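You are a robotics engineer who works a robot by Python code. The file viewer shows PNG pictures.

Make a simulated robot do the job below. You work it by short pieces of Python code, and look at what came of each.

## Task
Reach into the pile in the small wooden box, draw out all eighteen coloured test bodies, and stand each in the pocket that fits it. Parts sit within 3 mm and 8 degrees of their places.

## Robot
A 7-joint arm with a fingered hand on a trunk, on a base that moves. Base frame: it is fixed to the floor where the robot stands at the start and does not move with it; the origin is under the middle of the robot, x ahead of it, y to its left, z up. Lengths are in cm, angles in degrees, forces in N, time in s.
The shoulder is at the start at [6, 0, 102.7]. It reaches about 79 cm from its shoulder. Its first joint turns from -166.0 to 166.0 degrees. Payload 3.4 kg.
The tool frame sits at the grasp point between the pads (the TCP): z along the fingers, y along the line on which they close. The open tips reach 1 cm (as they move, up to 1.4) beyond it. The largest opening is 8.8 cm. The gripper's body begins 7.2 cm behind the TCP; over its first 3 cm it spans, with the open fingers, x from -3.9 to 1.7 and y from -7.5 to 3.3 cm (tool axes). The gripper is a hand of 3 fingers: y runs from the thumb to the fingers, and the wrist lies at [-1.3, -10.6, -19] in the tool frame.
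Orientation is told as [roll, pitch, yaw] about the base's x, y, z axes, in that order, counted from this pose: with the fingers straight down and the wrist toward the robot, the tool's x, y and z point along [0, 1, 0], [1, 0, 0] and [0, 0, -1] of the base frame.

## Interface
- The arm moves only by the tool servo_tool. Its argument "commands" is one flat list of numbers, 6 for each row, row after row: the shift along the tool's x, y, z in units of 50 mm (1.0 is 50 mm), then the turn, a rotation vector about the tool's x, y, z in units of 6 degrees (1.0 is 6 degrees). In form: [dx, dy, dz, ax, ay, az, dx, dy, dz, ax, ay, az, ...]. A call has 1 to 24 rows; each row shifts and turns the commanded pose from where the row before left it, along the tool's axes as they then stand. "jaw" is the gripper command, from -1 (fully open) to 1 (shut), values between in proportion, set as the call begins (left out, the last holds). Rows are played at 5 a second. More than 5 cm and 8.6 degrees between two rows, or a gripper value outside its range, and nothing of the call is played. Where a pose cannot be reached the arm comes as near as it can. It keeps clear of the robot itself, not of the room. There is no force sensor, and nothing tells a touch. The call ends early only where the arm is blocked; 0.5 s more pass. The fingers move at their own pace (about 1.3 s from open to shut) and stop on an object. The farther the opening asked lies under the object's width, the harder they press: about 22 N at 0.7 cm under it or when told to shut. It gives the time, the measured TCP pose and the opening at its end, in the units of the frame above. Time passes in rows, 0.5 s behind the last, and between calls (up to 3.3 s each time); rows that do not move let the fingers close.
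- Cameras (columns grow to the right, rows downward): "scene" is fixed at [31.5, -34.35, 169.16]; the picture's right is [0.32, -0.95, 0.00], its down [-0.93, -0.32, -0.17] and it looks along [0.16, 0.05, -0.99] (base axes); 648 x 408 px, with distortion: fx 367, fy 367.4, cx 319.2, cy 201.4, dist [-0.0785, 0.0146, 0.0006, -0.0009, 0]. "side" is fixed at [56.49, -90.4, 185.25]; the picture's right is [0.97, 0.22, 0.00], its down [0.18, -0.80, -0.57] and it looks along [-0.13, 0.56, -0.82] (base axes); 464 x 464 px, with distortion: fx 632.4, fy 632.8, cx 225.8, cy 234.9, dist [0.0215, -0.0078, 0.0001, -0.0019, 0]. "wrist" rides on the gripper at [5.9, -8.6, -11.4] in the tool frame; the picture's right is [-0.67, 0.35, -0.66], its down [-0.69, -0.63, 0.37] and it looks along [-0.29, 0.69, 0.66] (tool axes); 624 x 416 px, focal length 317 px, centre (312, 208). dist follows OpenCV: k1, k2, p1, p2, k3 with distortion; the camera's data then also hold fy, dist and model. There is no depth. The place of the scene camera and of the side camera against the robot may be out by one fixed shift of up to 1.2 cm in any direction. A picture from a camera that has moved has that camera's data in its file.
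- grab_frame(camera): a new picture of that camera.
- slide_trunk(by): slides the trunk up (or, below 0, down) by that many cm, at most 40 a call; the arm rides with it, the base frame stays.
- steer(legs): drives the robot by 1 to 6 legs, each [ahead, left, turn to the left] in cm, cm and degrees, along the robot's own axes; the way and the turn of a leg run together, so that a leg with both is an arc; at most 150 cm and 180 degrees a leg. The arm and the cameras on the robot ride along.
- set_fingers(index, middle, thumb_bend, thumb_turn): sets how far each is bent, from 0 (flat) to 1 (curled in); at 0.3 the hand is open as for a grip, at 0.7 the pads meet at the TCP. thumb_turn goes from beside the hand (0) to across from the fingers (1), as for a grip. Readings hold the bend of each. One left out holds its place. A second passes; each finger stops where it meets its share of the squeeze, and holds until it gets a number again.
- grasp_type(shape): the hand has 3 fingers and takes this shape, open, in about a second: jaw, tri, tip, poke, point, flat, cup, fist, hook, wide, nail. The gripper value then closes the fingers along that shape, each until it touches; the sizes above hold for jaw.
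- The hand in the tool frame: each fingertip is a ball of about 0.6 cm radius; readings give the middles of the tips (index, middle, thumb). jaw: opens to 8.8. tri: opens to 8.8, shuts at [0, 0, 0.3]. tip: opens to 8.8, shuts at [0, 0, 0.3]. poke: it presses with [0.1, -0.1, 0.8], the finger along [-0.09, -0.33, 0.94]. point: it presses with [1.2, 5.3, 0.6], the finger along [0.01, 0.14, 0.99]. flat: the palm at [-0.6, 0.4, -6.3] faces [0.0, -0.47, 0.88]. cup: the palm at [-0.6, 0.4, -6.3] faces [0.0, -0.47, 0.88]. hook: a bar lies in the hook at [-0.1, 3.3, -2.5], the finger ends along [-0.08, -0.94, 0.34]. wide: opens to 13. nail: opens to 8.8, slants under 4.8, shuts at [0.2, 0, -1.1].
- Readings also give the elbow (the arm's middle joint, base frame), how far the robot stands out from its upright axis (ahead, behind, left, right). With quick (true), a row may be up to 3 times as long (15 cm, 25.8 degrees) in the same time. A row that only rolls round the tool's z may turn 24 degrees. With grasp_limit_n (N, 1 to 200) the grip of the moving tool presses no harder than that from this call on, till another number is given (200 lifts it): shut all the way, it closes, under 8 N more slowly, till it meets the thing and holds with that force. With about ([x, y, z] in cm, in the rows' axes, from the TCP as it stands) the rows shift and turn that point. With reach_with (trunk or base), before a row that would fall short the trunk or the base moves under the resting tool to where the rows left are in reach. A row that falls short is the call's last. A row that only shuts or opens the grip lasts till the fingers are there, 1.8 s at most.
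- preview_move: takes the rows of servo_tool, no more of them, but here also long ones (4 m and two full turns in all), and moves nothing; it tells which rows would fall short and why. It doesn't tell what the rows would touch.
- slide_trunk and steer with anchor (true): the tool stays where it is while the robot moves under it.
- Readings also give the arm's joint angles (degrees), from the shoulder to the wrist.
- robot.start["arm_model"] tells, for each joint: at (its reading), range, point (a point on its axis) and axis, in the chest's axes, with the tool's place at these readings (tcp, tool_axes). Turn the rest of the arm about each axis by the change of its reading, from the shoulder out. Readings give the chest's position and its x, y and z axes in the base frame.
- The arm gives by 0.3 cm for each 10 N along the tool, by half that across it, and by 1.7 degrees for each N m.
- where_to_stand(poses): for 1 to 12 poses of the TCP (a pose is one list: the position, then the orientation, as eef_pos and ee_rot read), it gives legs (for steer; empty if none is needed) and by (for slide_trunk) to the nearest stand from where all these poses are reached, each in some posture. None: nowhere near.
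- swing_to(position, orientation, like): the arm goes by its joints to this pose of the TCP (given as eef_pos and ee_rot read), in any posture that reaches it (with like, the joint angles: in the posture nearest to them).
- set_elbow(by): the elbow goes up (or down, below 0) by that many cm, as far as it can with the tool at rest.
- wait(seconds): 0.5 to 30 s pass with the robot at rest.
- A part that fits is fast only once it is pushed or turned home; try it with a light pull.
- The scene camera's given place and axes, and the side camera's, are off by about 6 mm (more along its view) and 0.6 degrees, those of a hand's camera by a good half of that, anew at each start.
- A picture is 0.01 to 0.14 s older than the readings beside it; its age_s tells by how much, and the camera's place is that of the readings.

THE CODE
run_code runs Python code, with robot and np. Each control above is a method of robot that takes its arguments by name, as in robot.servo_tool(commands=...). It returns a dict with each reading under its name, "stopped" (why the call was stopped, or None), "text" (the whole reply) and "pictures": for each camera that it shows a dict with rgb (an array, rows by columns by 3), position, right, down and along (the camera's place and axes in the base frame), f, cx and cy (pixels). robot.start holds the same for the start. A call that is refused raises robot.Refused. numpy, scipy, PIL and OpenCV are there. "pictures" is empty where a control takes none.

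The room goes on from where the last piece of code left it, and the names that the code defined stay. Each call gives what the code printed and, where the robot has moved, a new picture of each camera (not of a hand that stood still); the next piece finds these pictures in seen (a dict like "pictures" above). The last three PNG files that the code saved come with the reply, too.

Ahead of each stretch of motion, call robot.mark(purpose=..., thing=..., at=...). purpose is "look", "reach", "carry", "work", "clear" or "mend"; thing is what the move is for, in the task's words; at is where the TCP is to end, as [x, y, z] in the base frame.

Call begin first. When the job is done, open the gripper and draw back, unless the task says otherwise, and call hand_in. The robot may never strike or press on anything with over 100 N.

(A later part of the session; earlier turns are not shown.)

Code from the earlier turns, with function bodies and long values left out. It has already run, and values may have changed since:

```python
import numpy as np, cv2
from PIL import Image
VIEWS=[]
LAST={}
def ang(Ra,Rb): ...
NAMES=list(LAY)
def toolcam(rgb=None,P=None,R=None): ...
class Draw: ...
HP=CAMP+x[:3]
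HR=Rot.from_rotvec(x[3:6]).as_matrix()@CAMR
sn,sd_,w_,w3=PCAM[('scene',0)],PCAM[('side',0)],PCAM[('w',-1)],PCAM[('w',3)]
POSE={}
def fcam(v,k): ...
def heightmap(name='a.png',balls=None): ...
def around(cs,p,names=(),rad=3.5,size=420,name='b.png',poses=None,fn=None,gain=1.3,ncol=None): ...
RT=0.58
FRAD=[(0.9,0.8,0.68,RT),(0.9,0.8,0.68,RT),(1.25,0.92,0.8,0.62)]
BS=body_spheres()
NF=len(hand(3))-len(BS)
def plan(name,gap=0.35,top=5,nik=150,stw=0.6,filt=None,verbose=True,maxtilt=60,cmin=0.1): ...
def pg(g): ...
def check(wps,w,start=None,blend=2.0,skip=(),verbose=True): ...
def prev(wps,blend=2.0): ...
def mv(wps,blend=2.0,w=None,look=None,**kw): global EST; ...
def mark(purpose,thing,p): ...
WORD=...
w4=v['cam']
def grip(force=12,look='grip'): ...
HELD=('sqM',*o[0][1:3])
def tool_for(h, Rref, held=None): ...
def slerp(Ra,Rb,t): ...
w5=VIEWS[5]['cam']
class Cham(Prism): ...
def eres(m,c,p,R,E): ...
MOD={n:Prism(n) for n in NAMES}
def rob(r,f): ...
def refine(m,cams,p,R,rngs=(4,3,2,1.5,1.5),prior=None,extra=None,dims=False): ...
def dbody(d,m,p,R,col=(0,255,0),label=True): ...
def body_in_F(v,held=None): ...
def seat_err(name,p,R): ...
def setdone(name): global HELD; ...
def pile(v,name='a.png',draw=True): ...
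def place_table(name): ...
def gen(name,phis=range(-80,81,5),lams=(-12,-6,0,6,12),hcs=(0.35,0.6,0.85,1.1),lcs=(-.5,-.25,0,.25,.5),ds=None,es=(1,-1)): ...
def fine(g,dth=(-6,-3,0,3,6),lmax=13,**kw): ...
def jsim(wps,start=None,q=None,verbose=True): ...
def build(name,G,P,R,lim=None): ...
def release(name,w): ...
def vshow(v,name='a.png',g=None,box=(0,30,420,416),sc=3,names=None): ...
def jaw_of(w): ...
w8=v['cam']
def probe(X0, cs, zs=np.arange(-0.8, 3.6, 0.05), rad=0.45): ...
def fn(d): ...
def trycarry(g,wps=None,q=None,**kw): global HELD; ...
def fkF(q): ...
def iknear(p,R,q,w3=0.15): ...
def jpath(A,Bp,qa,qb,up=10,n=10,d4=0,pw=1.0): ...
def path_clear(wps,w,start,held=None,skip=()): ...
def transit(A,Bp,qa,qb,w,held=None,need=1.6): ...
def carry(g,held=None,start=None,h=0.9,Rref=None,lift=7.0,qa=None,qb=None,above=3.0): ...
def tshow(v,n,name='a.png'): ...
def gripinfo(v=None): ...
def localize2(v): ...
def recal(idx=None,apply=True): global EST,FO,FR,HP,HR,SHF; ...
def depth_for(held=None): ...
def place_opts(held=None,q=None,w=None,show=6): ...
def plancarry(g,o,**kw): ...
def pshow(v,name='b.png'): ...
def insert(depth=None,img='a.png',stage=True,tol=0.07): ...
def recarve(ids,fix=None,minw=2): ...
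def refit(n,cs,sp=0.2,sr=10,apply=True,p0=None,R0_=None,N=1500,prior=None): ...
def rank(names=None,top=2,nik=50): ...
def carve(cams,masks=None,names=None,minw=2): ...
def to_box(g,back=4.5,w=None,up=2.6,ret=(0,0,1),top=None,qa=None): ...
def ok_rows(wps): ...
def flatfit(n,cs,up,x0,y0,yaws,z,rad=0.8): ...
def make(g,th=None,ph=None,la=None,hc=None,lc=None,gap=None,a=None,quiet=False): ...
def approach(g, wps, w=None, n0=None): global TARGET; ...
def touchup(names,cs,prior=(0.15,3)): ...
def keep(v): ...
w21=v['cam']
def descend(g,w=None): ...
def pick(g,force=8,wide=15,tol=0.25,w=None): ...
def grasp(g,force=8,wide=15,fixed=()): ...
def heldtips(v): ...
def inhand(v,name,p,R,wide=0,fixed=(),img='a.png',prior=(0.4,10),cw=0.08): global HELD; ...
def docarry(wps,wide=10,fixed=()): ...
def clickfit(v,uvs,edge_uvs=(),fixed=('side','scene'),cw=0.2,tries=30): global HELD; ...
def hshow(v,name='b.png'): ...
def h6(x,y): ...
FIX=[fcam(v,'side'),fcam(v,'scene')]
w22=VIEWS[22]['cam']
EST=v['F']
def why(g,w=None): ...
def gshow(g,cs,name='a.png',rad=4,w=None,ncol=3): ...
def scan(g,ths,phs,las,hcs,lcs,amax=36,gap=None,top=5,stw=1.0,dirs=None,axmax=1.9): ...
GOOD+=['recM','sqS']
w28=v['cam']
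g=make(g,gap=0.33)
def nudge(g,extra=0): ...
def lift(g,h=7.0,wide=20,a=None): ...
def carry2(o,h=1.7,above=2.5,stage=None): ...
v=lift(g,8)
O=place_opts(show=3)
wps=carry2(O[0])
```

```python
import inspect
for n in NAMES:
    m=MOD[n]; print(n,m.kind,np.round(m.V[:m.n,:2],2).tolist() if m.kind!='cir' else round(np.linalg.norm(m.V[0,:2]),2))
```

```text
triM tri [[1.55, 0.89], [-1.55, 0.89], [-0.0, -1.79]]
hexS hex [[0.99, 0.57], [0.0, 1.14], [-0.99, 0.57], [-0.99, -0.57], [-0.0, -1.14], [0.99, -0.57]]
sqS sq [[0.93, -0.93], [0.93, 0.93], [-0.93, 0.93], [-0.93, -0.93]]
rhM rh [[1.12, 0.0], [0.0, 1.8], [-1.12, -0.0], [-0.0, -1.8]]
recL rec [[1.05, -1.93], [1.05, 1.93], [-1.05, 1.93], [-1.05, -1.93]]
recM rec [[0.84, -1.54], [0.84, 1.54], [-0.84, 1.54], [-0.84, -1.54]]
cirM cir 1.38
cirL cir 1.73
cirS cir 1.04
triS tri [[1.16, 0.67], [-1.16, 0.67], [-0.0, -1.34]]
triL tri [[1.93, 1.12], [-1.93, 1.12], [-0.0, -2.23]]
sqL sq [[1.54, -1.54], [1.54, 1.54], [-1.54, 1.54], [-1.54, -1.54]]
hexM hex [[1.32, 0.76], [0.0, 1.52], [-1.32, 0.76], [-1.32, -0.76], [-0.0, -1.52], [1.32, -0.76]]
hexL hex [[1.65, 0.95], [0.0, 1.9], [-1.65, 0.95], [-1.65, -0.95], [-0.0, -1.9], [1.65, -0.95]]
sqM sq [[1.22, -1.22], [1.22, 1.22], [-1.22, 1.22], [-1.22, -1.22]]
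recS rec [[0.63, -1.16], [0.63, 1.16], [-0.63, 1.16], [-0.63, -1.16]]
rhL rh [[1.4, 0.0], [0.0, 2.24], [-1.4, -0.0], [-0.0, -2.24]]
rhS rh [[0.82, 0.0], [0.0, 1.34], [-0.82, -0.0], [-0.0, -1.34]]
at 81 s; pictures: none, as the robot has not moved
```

```python
v=docarry(wps,15,fixed=['side','scene']); hshow(v)
```

```text
rows 14 t 84.0 at [9.67 5.92 5.01] err [ 0.45 -0.18 -0.  ] deg 0.40 w 2.26 q [-10, 40, -35, 98, 72, 46, -62]
loc n=103/112 F [9.65 5.97 5.1 ] vs reading [-0.    0.09  0.07] sd [0.02 0.02 0.03]
view 33 true-cmd [-0.02  0.04  0.09] [0.05 0.03 0.  ]
inhand [-0.72  0.21  1.23] shift [ 0.01 -0.13 -0.09] rot [-1.16  1.85  2.16] [(55, 122), (0, 124), (24, 126)] gaps [ 0.15 -0.07 -0.08]
tips in body [[1.93, 0.14, 0.97], [1.37, -1.1, 0.58], [-1.42, 1.14, 1.41]] axis in tool [ 0.28 -0.17 -0.94]
cirM foot off [ 0.33 -0.11] foot z 1.90 tilt 1.6 yaw 0.0
at 84 s; pictures: scene, wrist, side, a.png, b.png
```

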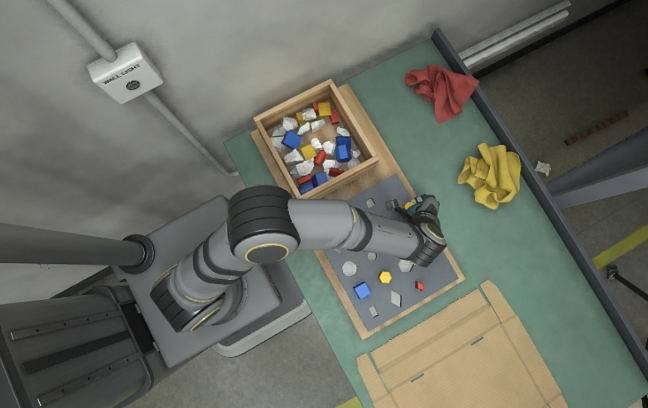

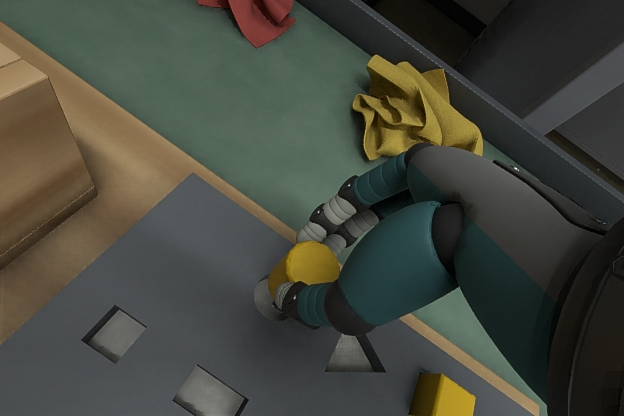

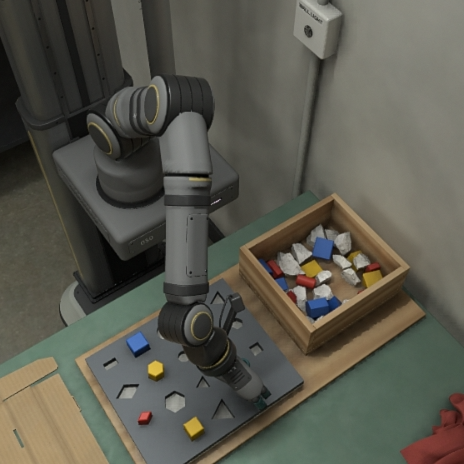

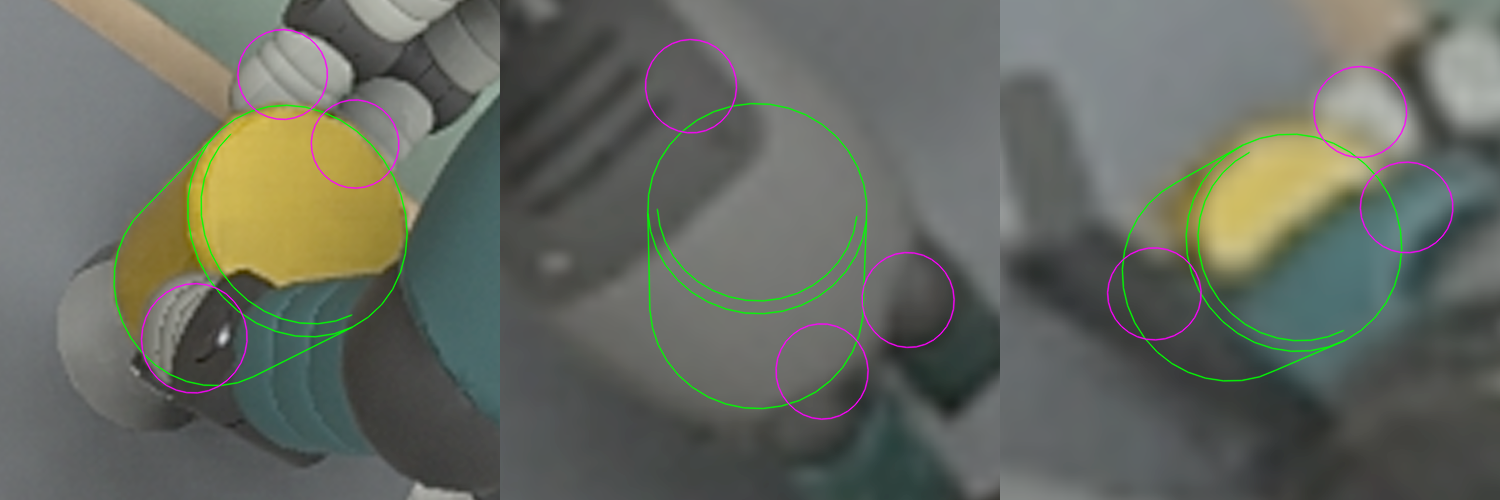

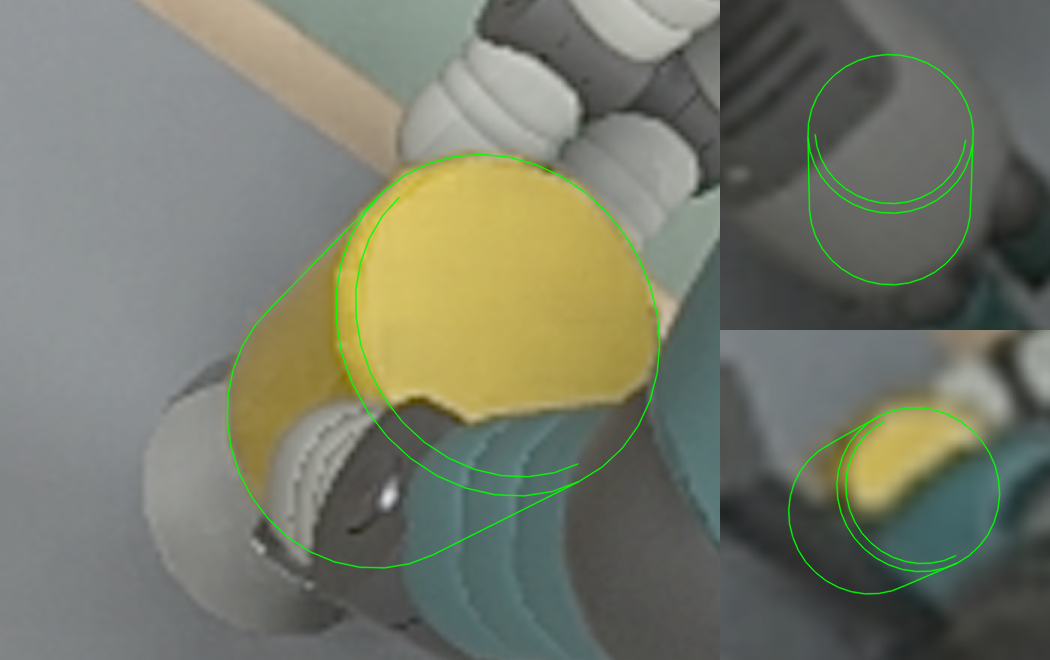

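```python
ct=toolcam(v['pics']['wrist']['rgb'],HP,HR)
d=Draw(ct,(245,225,350,330),8,1.8); a=d.im.copy(); dbody(d,MOD['cirM'],*HELD[1:],label=False)
Image.fromarray(np.hstack([a,d.im])).save('b.png')
print(v['tips'],LAST['width']); print(heldtips(v))
```

```text
[[ 0.45  1.52  0.27]
 [-0.84  1.71  0.35]
 [ 0.   -1.89  0.19]] 2.26
[[ 0.5   1.93  0.3 ]
 [-0.9   1.93  0.28]
 [ 0.   -1.85  0.22]]
at 84 s; pictures: b.png
```

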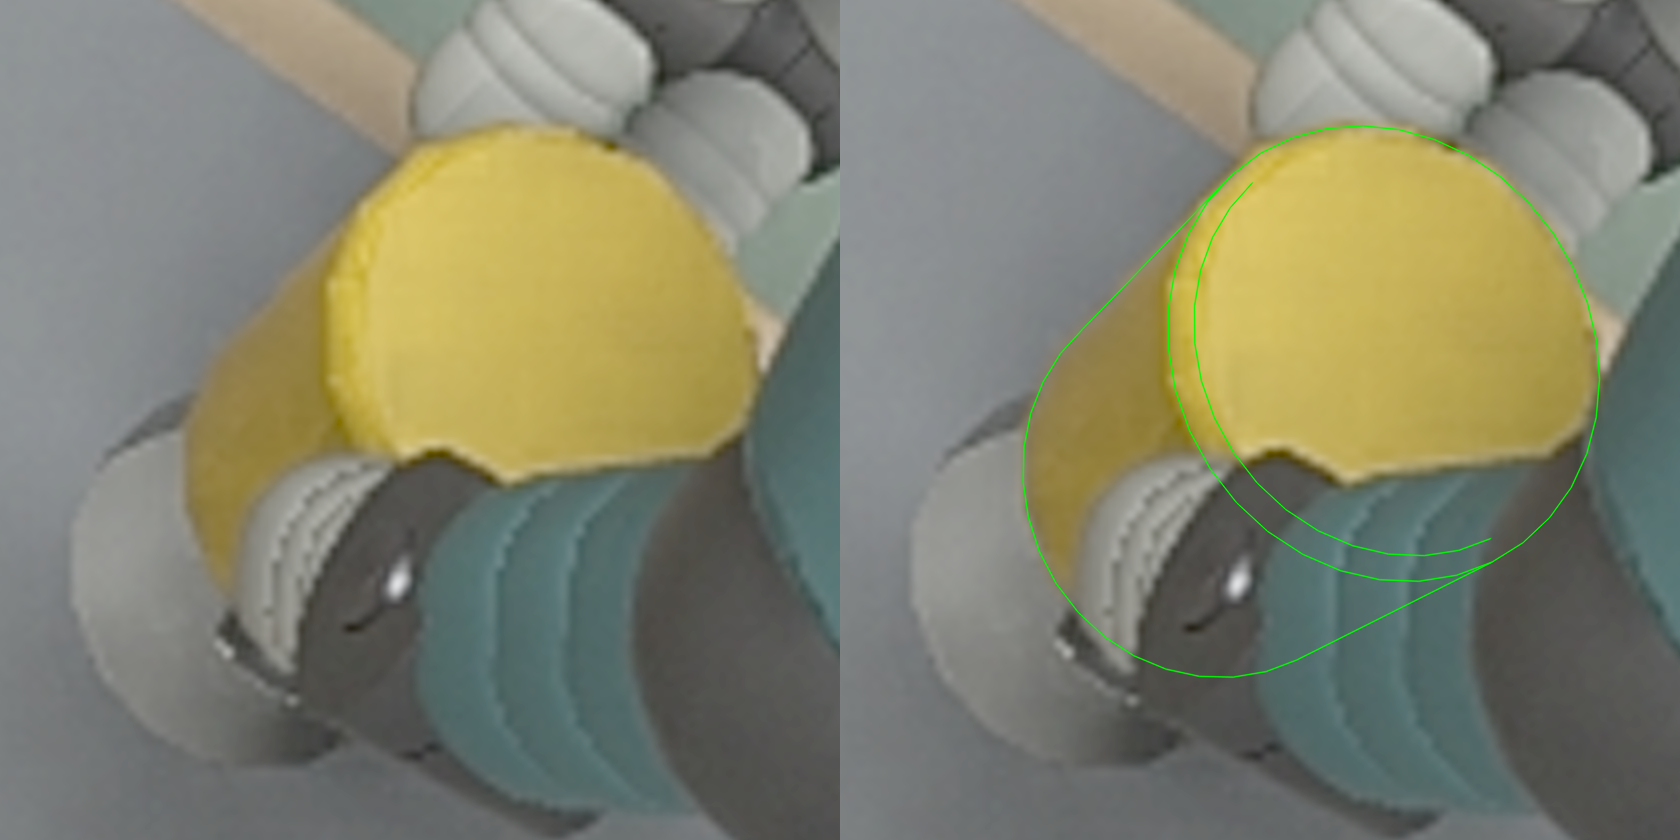

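```python
v=insert(); hshow(v)
```

```text
corr [-0.31  0.2  -1.61] 1.6 deg
rows 4 t 85.3 at [9.28 6.26 3.41] err [-0.06  0.1  -0.08] deg 0.13 w 2.26 q [-10, 41, -34, 99, 73, 44, -64]
loc n=85/93 F [9.24 6.14 3.3 ] vs reading [-0.03 -0.05 -0.11] sd [0.01 0.01 0.02]
view 34 true-cmd [-0.1  -0.02 -0.19] [ 0.01 -0.06  0.01]
inhand [-0.71  0.21  1.23] shift [0.01 0.   0.  ] rot [-0.19  0.32  0.82] [(56, 122)] gaps [ 0.14 -0.07 -0.07]
cirM foot off [-0.1  -0.01] foot z 0.11 tilt 0.2 yaw 0.0
{'static': '0.58@19/20 s1', 'bodies': '3.80@0/20 s68', 'stones': '15.74@19/20 s0', 'held': [0.1, -0.4, -0.9, -1.2]}
rows 4 t 86.6 at [9.47 6.14 2.05] err [ 0.13 -0.01  0.07] deg 0.29 w 2.26 q [-9, 43, -32, 99, 75, 43, -66]
loc n=86/86 F [9.35 6.22 2.05] vs reading [ 0.01  0.06 -0.08] sd [0.01 0.01 0.02]
view 35 true-cmd [0.02 0.06 0.08] [0.18 0.01 0.04]
inhand [-0.71  0.23  1.23] shift [0.   0.02 0.  ] rot [ 0.89 -0.83 -2.73] [(44, 122)] gaps [ 0.12 -0.09 -0.06]
cirM foot off [0.03 0.06] foot z -1.15 tilt 0.2 yaw 0.0
at 87 s; pictures: scene, wrist, side, a.png, b.png
```

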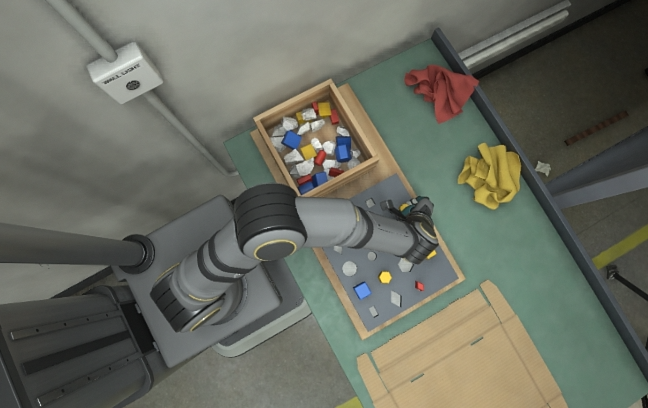

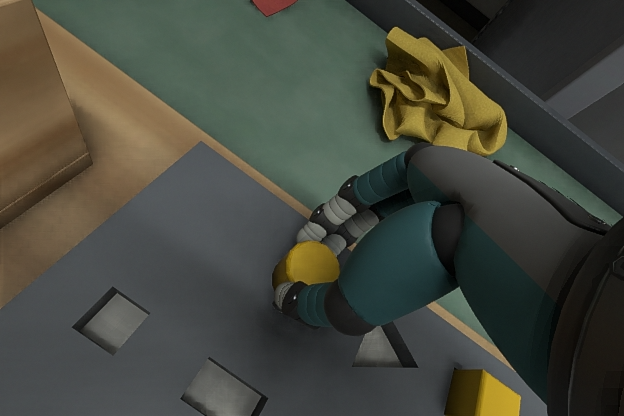

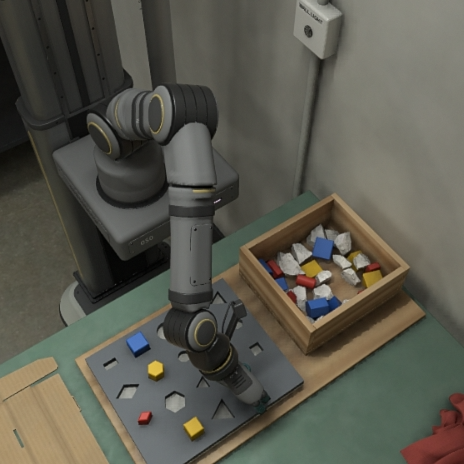

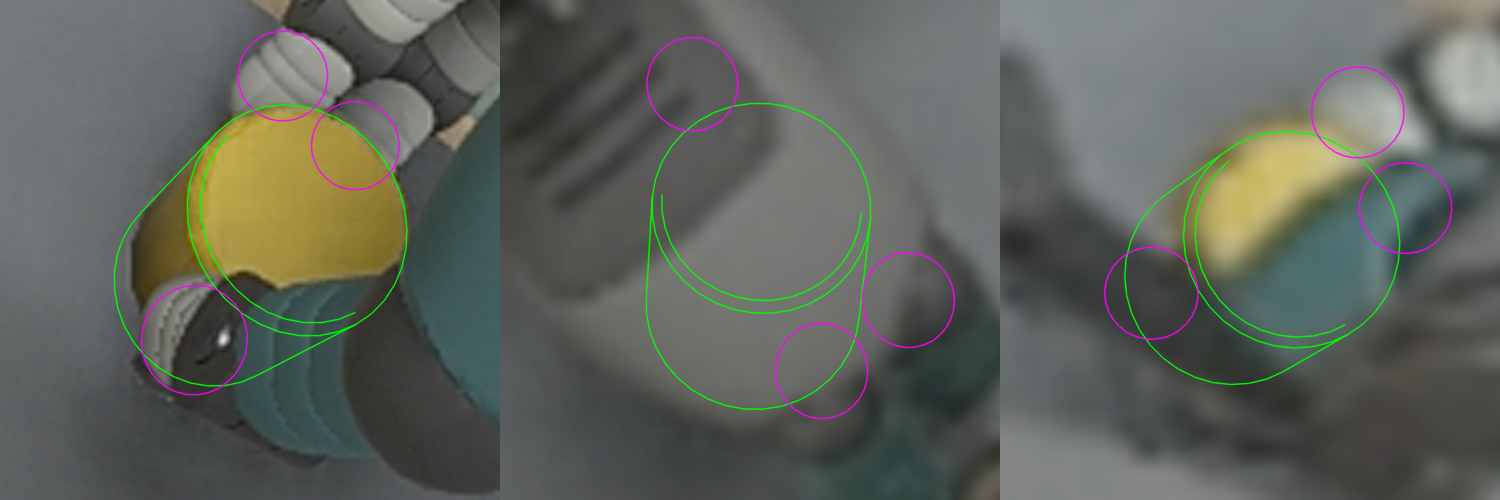

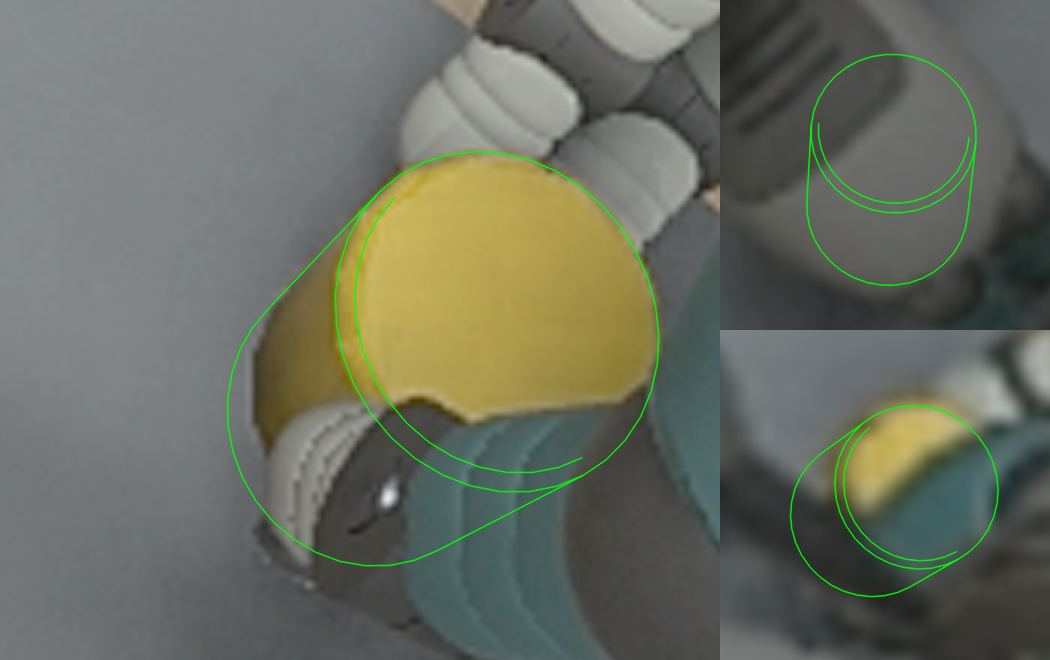

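```python
setdone('cirM'); FIX=[fcam(v,'side'),fcam(v,'scene')]; pile(v,'a.png'); pile(v,'b.png',draw=False)
for i in (28,29,30,31,32): print(i,VIEWS[i].get('tag'),VIEWS[i]['F'][0])
vshow(VIEWS[32],'c.png')
```

```text
28 pre cirM [-8.86 31.37  6.57]
29 at cirM [-10.1   32.67   2.97]
30 at cirM [-10.39  32.87   2.92]
31 grip [-10.31  32.87   2.78]
32 lifted cirM [-9.64 32.1  10.89]
at 87 s; pictures: a.png, b.png, c.png
```

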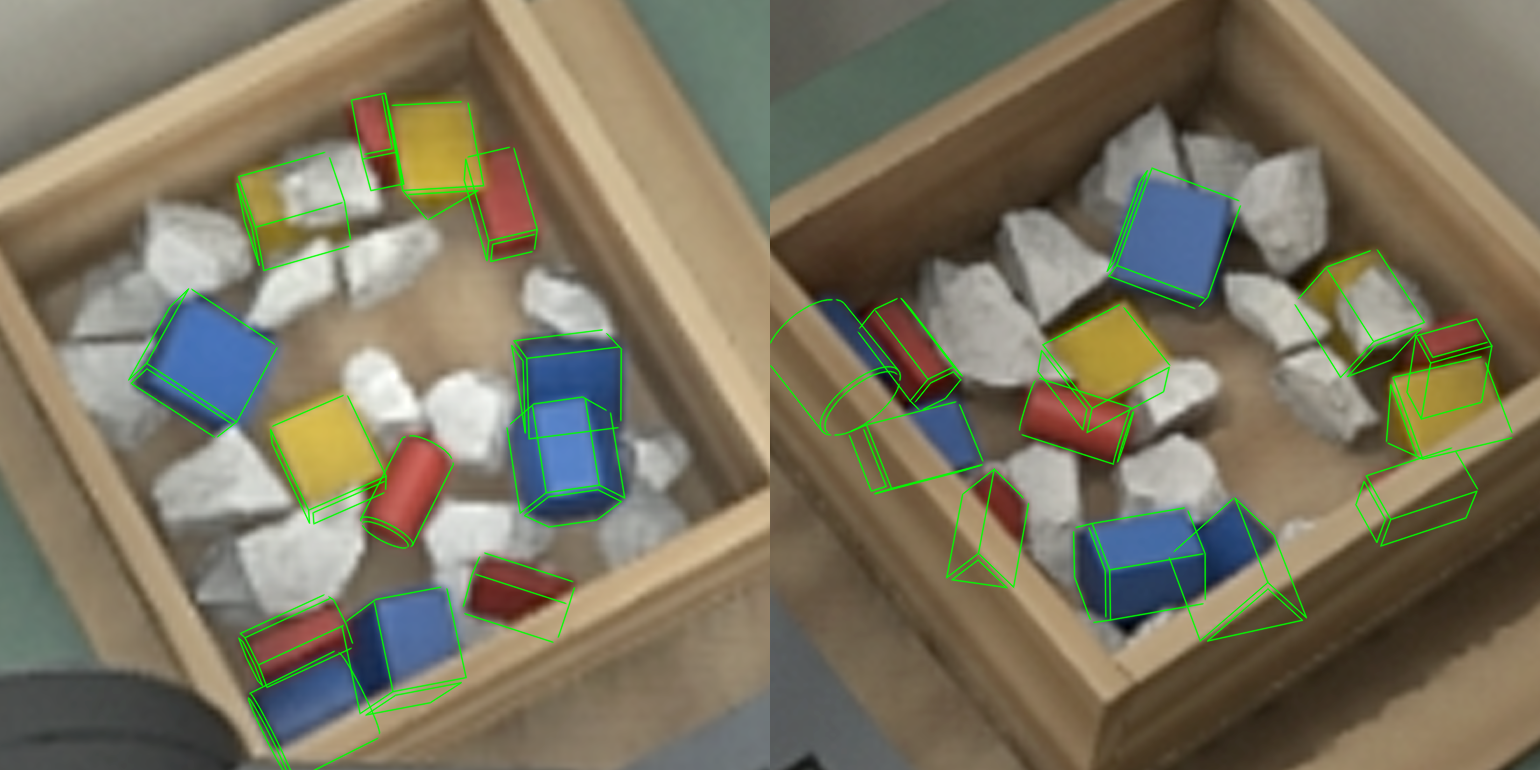

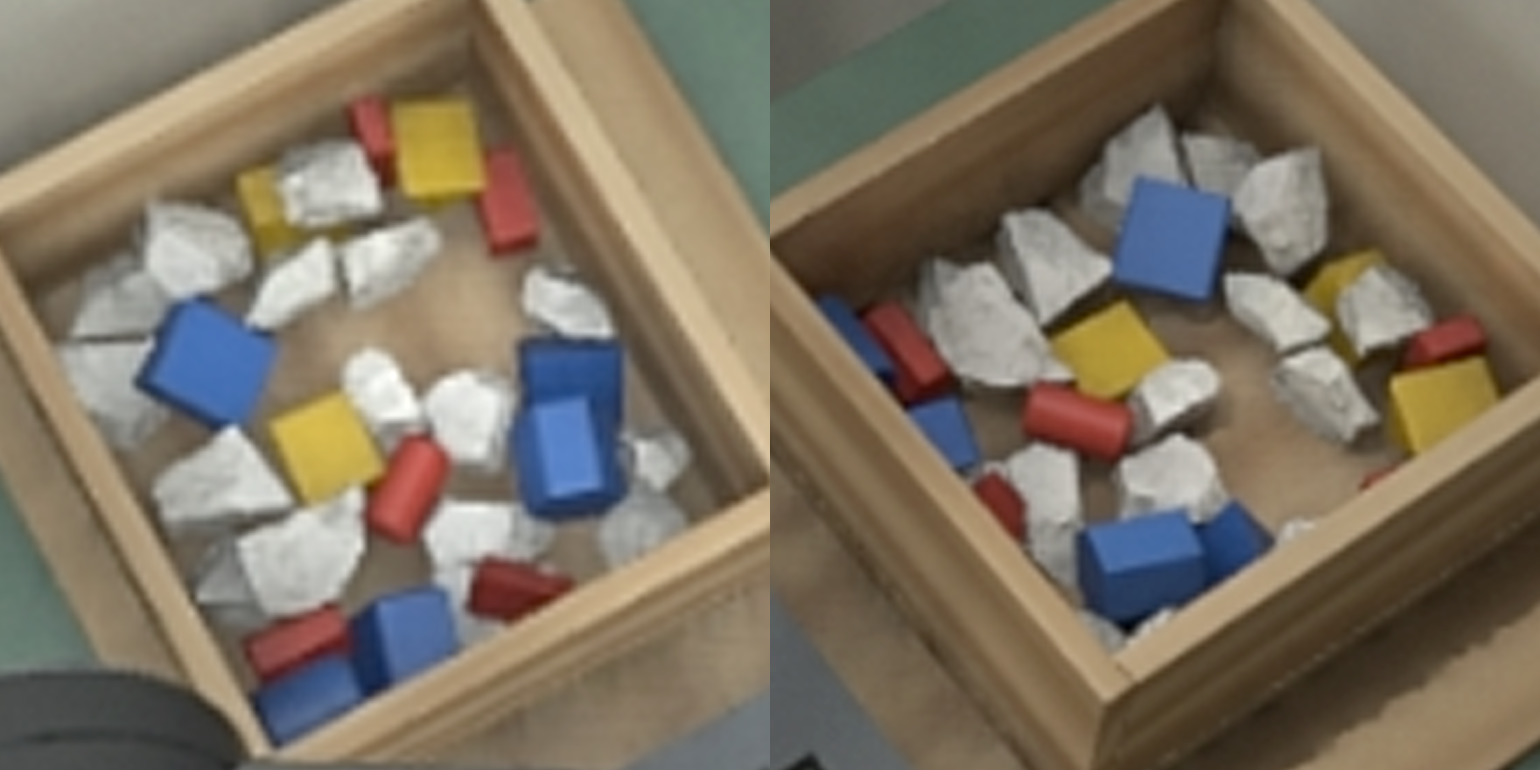

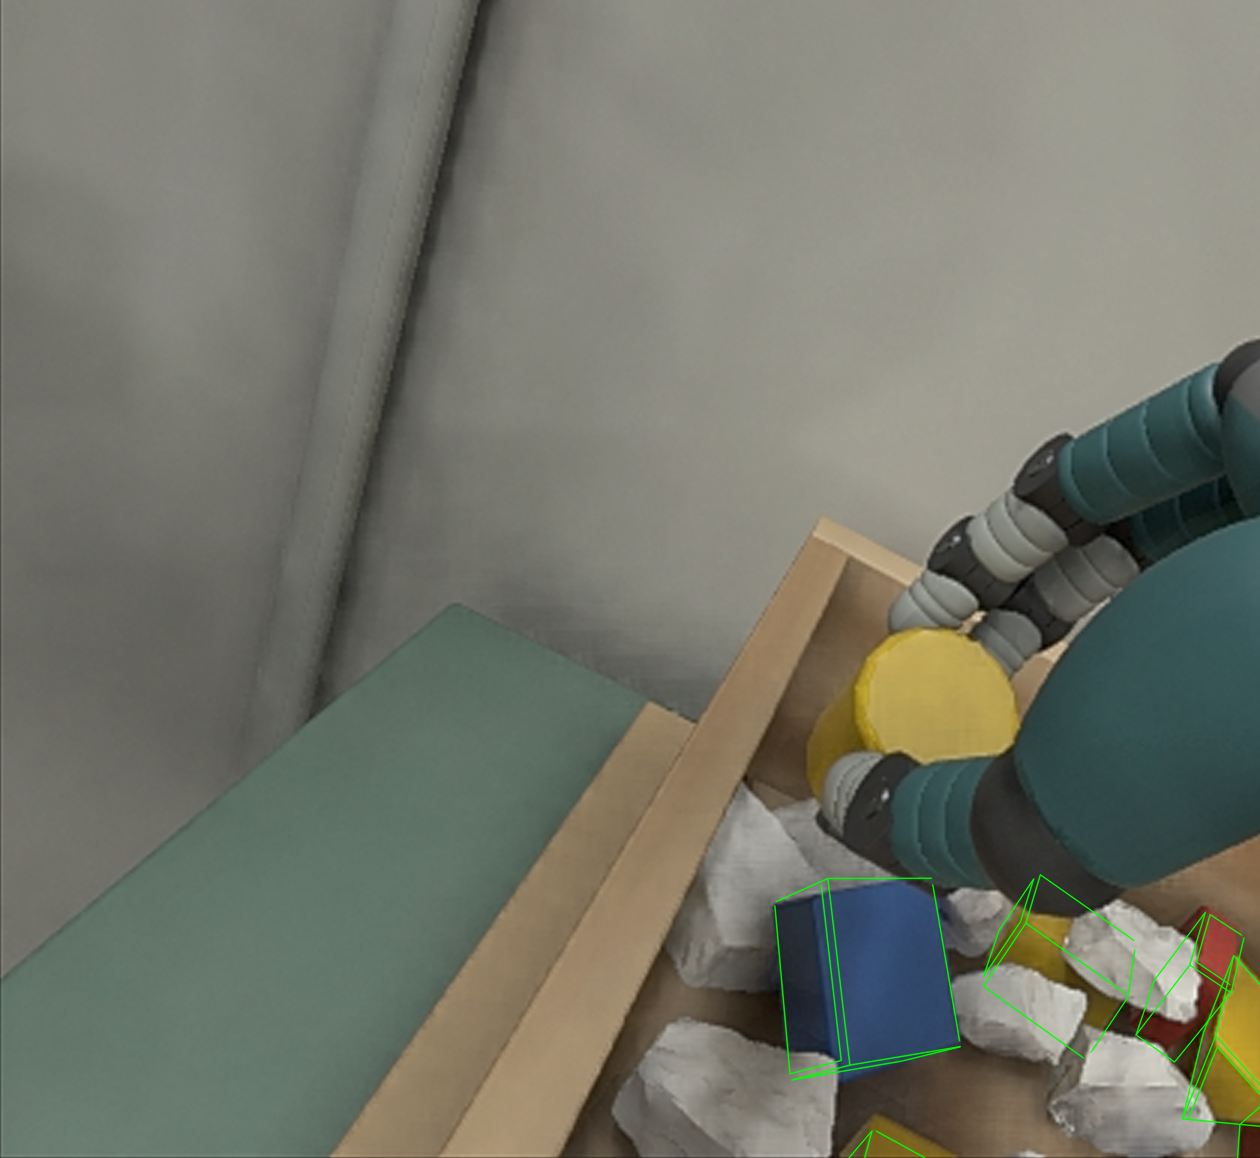

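```python
w32=VIEWS[32]['cam']
o=refit('recL',[w32]+FIX,0.2,10)
touchup(['recL'],[w32]+FIX)
around([w32]+FIX,POSE['recL'][0],['recL'],4,500,'a.png')
keep(VIEWS[32]); print(GOOD)
```

```text
recL 45.3 at [-6.62 35.35  0.88] moved [-0.04  0.04 -0.04] axis [0.78 0.62 0.06] [(120, 210), (106, 265), (98, 265)] zmin -1.07
recL [-0.    0.   -0.01] 0.8 [(120, 210), (107, 267), (95, 265)] zmin -1.10
['sqL', 'recL', 'rhS', 'cirS', 'hexM', 'hexL', 'triM', 'triS', 'rhL', 'triL', 'recM', 'sqS']
at 87 s; pictures: a.png
```

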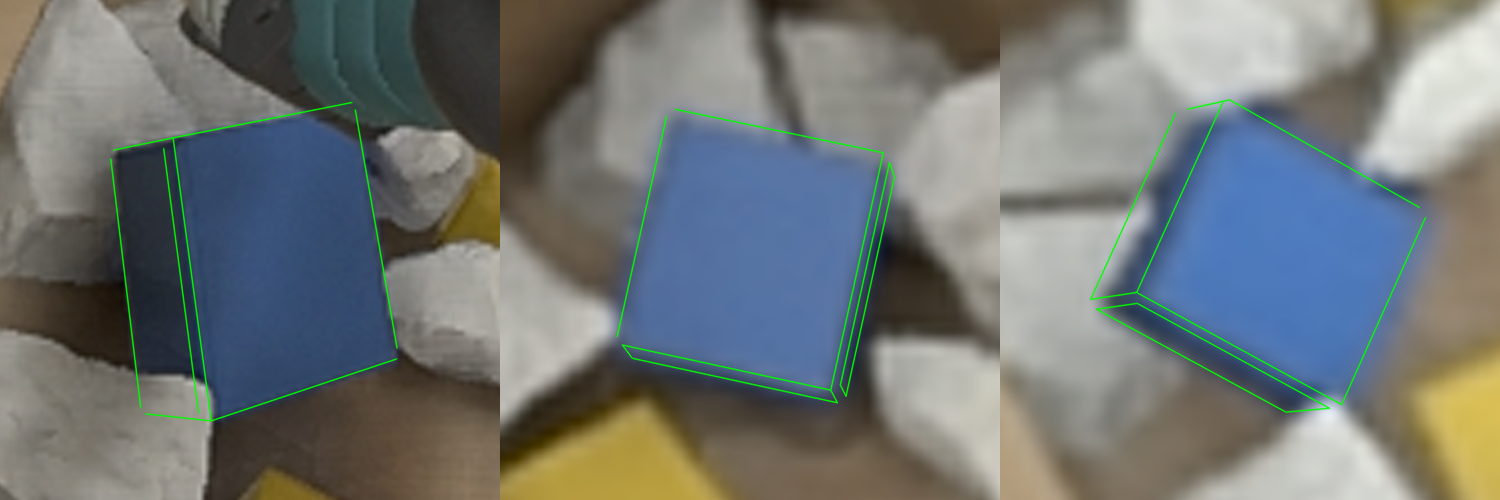

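```python
GOOD.append('cirM') if False else None
recarve([3,8,15,16,21,22,28,32]); heightmap('a.png')
import time; t0=time.time(); rank(); print(time.time()-t0)
```

```text
triM s-1.93 G [90.0, 50.0, 0.0, 1.1, -0.15] w2.61 ang [5.0, 21.0] clr [ 0.12 -0.33 -0.98] pc0.81 dz0.00 tilt43 ydir161>90 [-13, 48, 5, 86, -136, -56, -11] [8, 56, -7, 85, -149, -96, 80]
triM s-2.07 G [90.0, 60.0, -6.0, 1.1, -0.3] w2.64 ang [6.0, 23.0] clr [ 0.22 -0.33 -1.  ] pc0.82 dz0.00 tilt31 ydir164>85 [4, 59, 37, 73, 3, 61, -158] [19, 64, 5, 77, 27, 101, -89]
hexS none (walls)
sqS none (walls)
rhM none (walls)
recL none (clearance)
recM none (clearance)
cirL none (walls)
cirS s-1.09 G [0.0, -65.0, 6.0, 1.1, 0.3] w1.90 ang [20.0, 27.0] clr [ 0.32  0.18 -0.27] pc0.22 dz0.00 tilt26 ydir128>100 [-13, 66, 3, 56, 27, 98, -110] [13, 51, -37, 124, 95, 96, 117]
cirS s-1.16 G [0.0, -60.0, 0.0, 1.1, 0.15] w1.94 ang [16.0, 23.0] clr [ 0.27 -0.05 -0.4 ] pc0.59 dz0.00 tilt31 ydir125>90 [-16, 65, 1, 55, 23, 96, -101] [6, 49, -41, 130, 103, 94, 125]
triS s-1.59 G [0.0, 60.0, 0.0, 1.1, -0.75] w0.77 ang [30.0, 30.0] clr [ 1.15  0.26 -0.87] pc0.25 dz0.00 tilt30 ydir43>0 [-20, 19, 3, 144, 18, -35, -47] [43, 55, -1, 94, 76, 71, -77]
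triS s-1.92 G [0.0, 60.0, -6.0, 1.1, -0.75] w0.79 ang [35.0, 35.0] clr [ 0.79  0.24 -0.97] pc0.62 dz0.00 tilt32 ydir46>-5 [-15, 21, 6, 146, 6, -43, -41] [52, 54, 9, 100, 77, 64, -82]
triL none (clearance)
hexL s-2.68 G [0.0, 55.0, -12.0, 0.35, -0.15] w3.35 ang [12.0, 14.0] clr [ 0.15 -0.33 -1.29] pc0.36 dz0.21 tilt34 ydir168>-10 [36, 59, 60, 97, -27, 56, -154] [59, 56, 11, 96, 77, 62, -86]
recS none (clearance)
rhL none (clearance)
45.869723320007324
at 87 s; pictures: a.png
```

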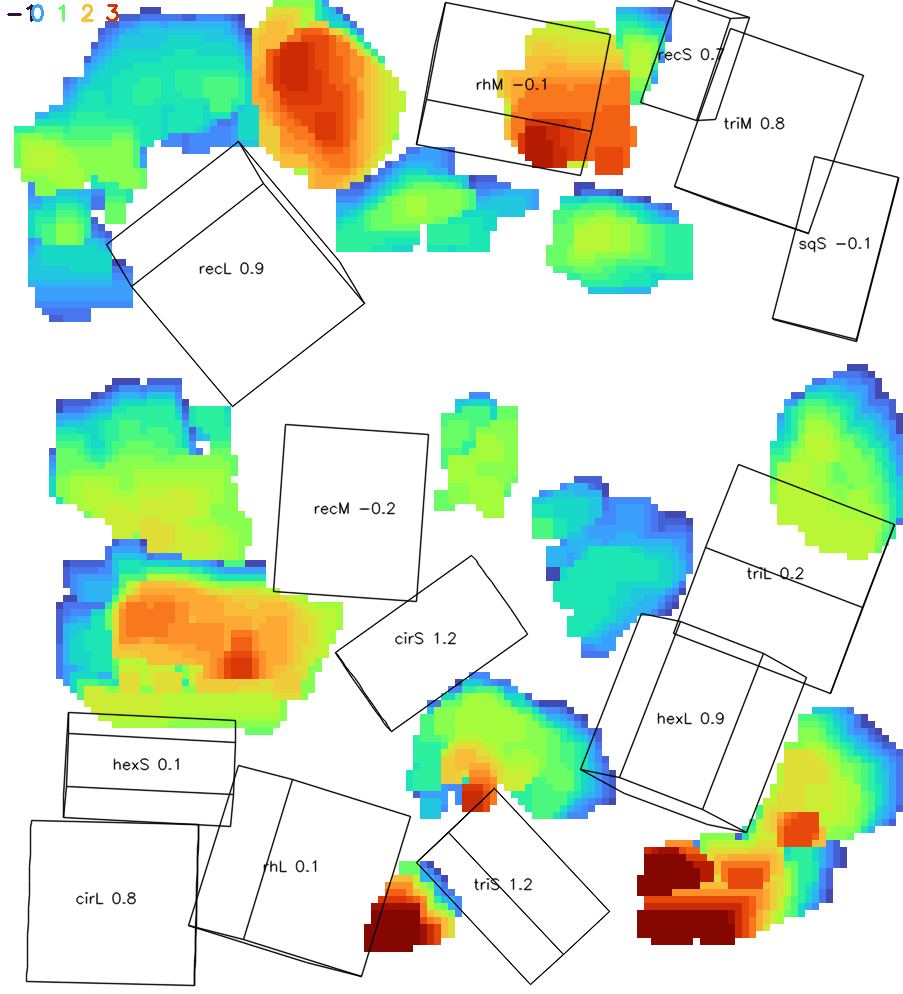

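```python
print(POSE['cirS'][0],POSE['cirS'][1][:,2])
out=plan('cirS',top=12,nik=200,stw=1.0,gap=0.3)
print(BS.round(1).tolist())
print(FRAD, NF, RT)
```

```text
[-2.43 27.43  1.16] [-0.82 -0.58  0.02]
cirS s-1.04 G [0.0, -65.0, 6.0, 1.1, 0.3] w1.90 ang [20.0, 27.0] clr [ 0.32  0.2  -0.25] pc0.22 dz0.00 tilt26 ydir128>100 [-13, 66, 3, 56, 27, 98, -110] [13, 51, -37, 124, 95, 96, 117]
cirS s-1.11 G [0.0, -60.0, 0.0, 1.1, 0.15] w1.94 ang [16.0, 23.0] clr [ 0.27 -0.01 -0.39] pc0.59 dz0.00 tilt31 ydir125>90 [-16, 65, 1, 55, 23, 96, -101] [6, 49, -41, 130, 103, 94, 125]
cirS s-1.12 G [0.0, -65.0, 12.0, 1.1, 0.15] w1.94 ang [15.0, 22.0] clr [ 0.84 -0.1  -0.32] pc0.41 dz0.00 tilt26 ydir130>94 [-15, 64, 2, 58, 23, 95, -110] [8, 51, -40, 129, 102, 95, 115]
cirS s-1.15 G [0.0, -65.0, 6.0, 1.1, 0.15] w1.94 ang [15.0, 21.0] clr [ 1.03 -0.06 -0.45] pc0.26 dz0.00 tilt28 ydir128>100 [-18, 59, 1, 64, 19, 88, -103] [23, 46, -27, 124, 89, 88, 117]
cirS s-1.18 G [0.0, 60.0, -6.0, 1.1, 0.0] w1.94 ang [15.0, 22.0] clr [ 0.75  0.02 -0.73] pc0.17 dz0.00 tilt29 ydir128>10 [38, 43, 46, 118, 28, 37, -161] [56, 55, 10, 99, 60, 72, -82]
cirS s-1.19 G [0.0, 60.0, 6.0, 1.1, -0.3] w1.91 ang [26.0, 33.0] clr [ 0.68  0.21 -0.72] pc0.30 dz0.00 tilt29 ydir122>5 [48, 50, 55, 119, 19, 33, -150] [67, 54, 21, 102, 52, 62, -72]
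cirS s-1.19 G [0.0, -60.0, 6.0, 1.1, 0.15] w1.93 ang [17.0, 23.0] clr [ 0.76 -0.09 -0.55] pc0.62 dz0.00 tilt33 ydir128>100 [-19, 64, 0, 56, 19, 95, -100] [2, 55, -47, 124, 98, 100, 123]
cirS s-1.23 G [0.0, -65.0, -6.0, 1.1, 0.0] w1.97 ang [14.0, 31.0] clr [ 0.47  0.07 -0.43] pc0.16 dz0.00 tilt26 ydir123>95 [-12, 62, 3, 61, 26, 91, -106] [23, 48, -27, 125, 93, 91, 119]
cirS s-1.29 G [0.0, 55.0, 0.0, 1.1, 0.0] w1.93 ang [17.0, 23.0] clr [ 0.68 -0.13 -0.81] pc0.68 dz0.00 tilt34 ydir125>15 [50, 48, 58, 125, 14, 24, -153] [56, 53, 12, 97, 53, 70, -79]
cirS s-1.29 G [0.0, -65.0, 12.0, 1.1, 0.15] w1.94 ang [15.0, 22.0] clr [ 0.85 -0.2  -0.4 ] pc0.41 dz0.00 tilt31 ydir131>94 [-22, 58, -1, 65, 15, 86, -101] [18, 45, -30, 129, 97, 87, 114]
cirS s-1.30 G [0.0, -60.0, 12.0, 1.1, 0.15] w1.93 ang [17.0, 23.0] clr [ 0.81 -0.16 -0.42] pc0.45 dz0.00 tilt35 ydir132>110 [-23, 63, -2, 57, 16, 93, -99] [15, 48, -35, 118, 83, 91, 120]
cirS s-1.33 G [0.0, 55.0, -6.0, 1.1, -0.15] w1.92 ang [23.0, 29.0] clr [ 0.37  0.06 -0.74] pc0.76 dz0.00 tilt34 ydir129>-5 [49, 50, 56, 121, 18, 32, -158] [77, 51, 29, 115, 62, 50, -87]
[[-1.0, 2.0, -6.8, 1.4], [0.4, 2.0, -6.8, 1.4], [-1.4, 0.6, -7.6, 1.4], [-0.5, 0.6, -7.6, 1.4], [0.3, 0.6, -7.6, 1.4], [-1.9, -0.8, -8.4, 1.6], [-0.8, -0.8, -8.4, 1.6], [0.2, -0.8, -8.4, 1.6], [-2.3, -2.2, -9.3, 1.7], [-1.2, -2.2, -9.3, 1.7], [0.0, -2.2, -9.3, 1.7], [-2.2, -3.6, -10.1, 1.9], [-1.2, -3.6, -10.1, 1.9], [-0.2, -3.6, -10.1, 1.9], [1.4, -5.3, -11.9, 1.0], [1.1, -6.4, -11.1, 1.0], [0.1, -7.2, -10.5, 1.0], [-1.3, -7.5, -10.3, 1.0], [-2.6, -7.2, -10.5, 1.0], [-3.6, -6.4, -11.1, 1.0], [-4.0, -5.3, -11.9, 1.0], [-3.6, -4.2, -12.8, 1.0], [-2.6, -3.4, -13.4, 1.0], [-1.3, -3.1, -13.6, 1.0], [0.1, -3.4, -13.4, 1.0], [1.1, -4.2, -12.8, 1.0], [1.6, -6.1, -13.1, 1.0], [1.2, -7.3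, -12.2, 1.0], [0.2, -8.2, -11.6, 1.0], [-1.3, -8.5, -11.3, 1.0], [-2.7, -8.2, -11.6, 1.0], [-3.8, -7.3, -12.2, 1.0], [-4.2, -6.1, -13.1, 1.0], [-3.8, -5.0, -13.9, 1.0], [-2.7, -4.1, -14.6, 1.0], [-1.3, -3.8, -14.8, 1.0], [0.2, -4.1, -14.6, 1.0], [1.2, -5.0, -13.9, 1.0], [-1.3, -7.5, -14.8, 3.7], [-1.3, -9.1, -17.0, 3.8], [-1.3, -10.6, -19.0, 5.2], [6.1, -9.1, -11.9, 1.3], [6.5, -10.2, -12.8, 1.5], [4.6, -8.7, -12.9, 0.8], [3.2, -7.7, -13.0, 0.8], [4.6, -10.2, -15.0, 1.0]]
[(0.9, 0.8, 0.68, 0.58), (0.9, 0.8, 0.68, 0.58), (1.25, 0.92, 0.8, 0.62)] 28 0.58
at 87 s; pictures: none, as the robot has not moved
```

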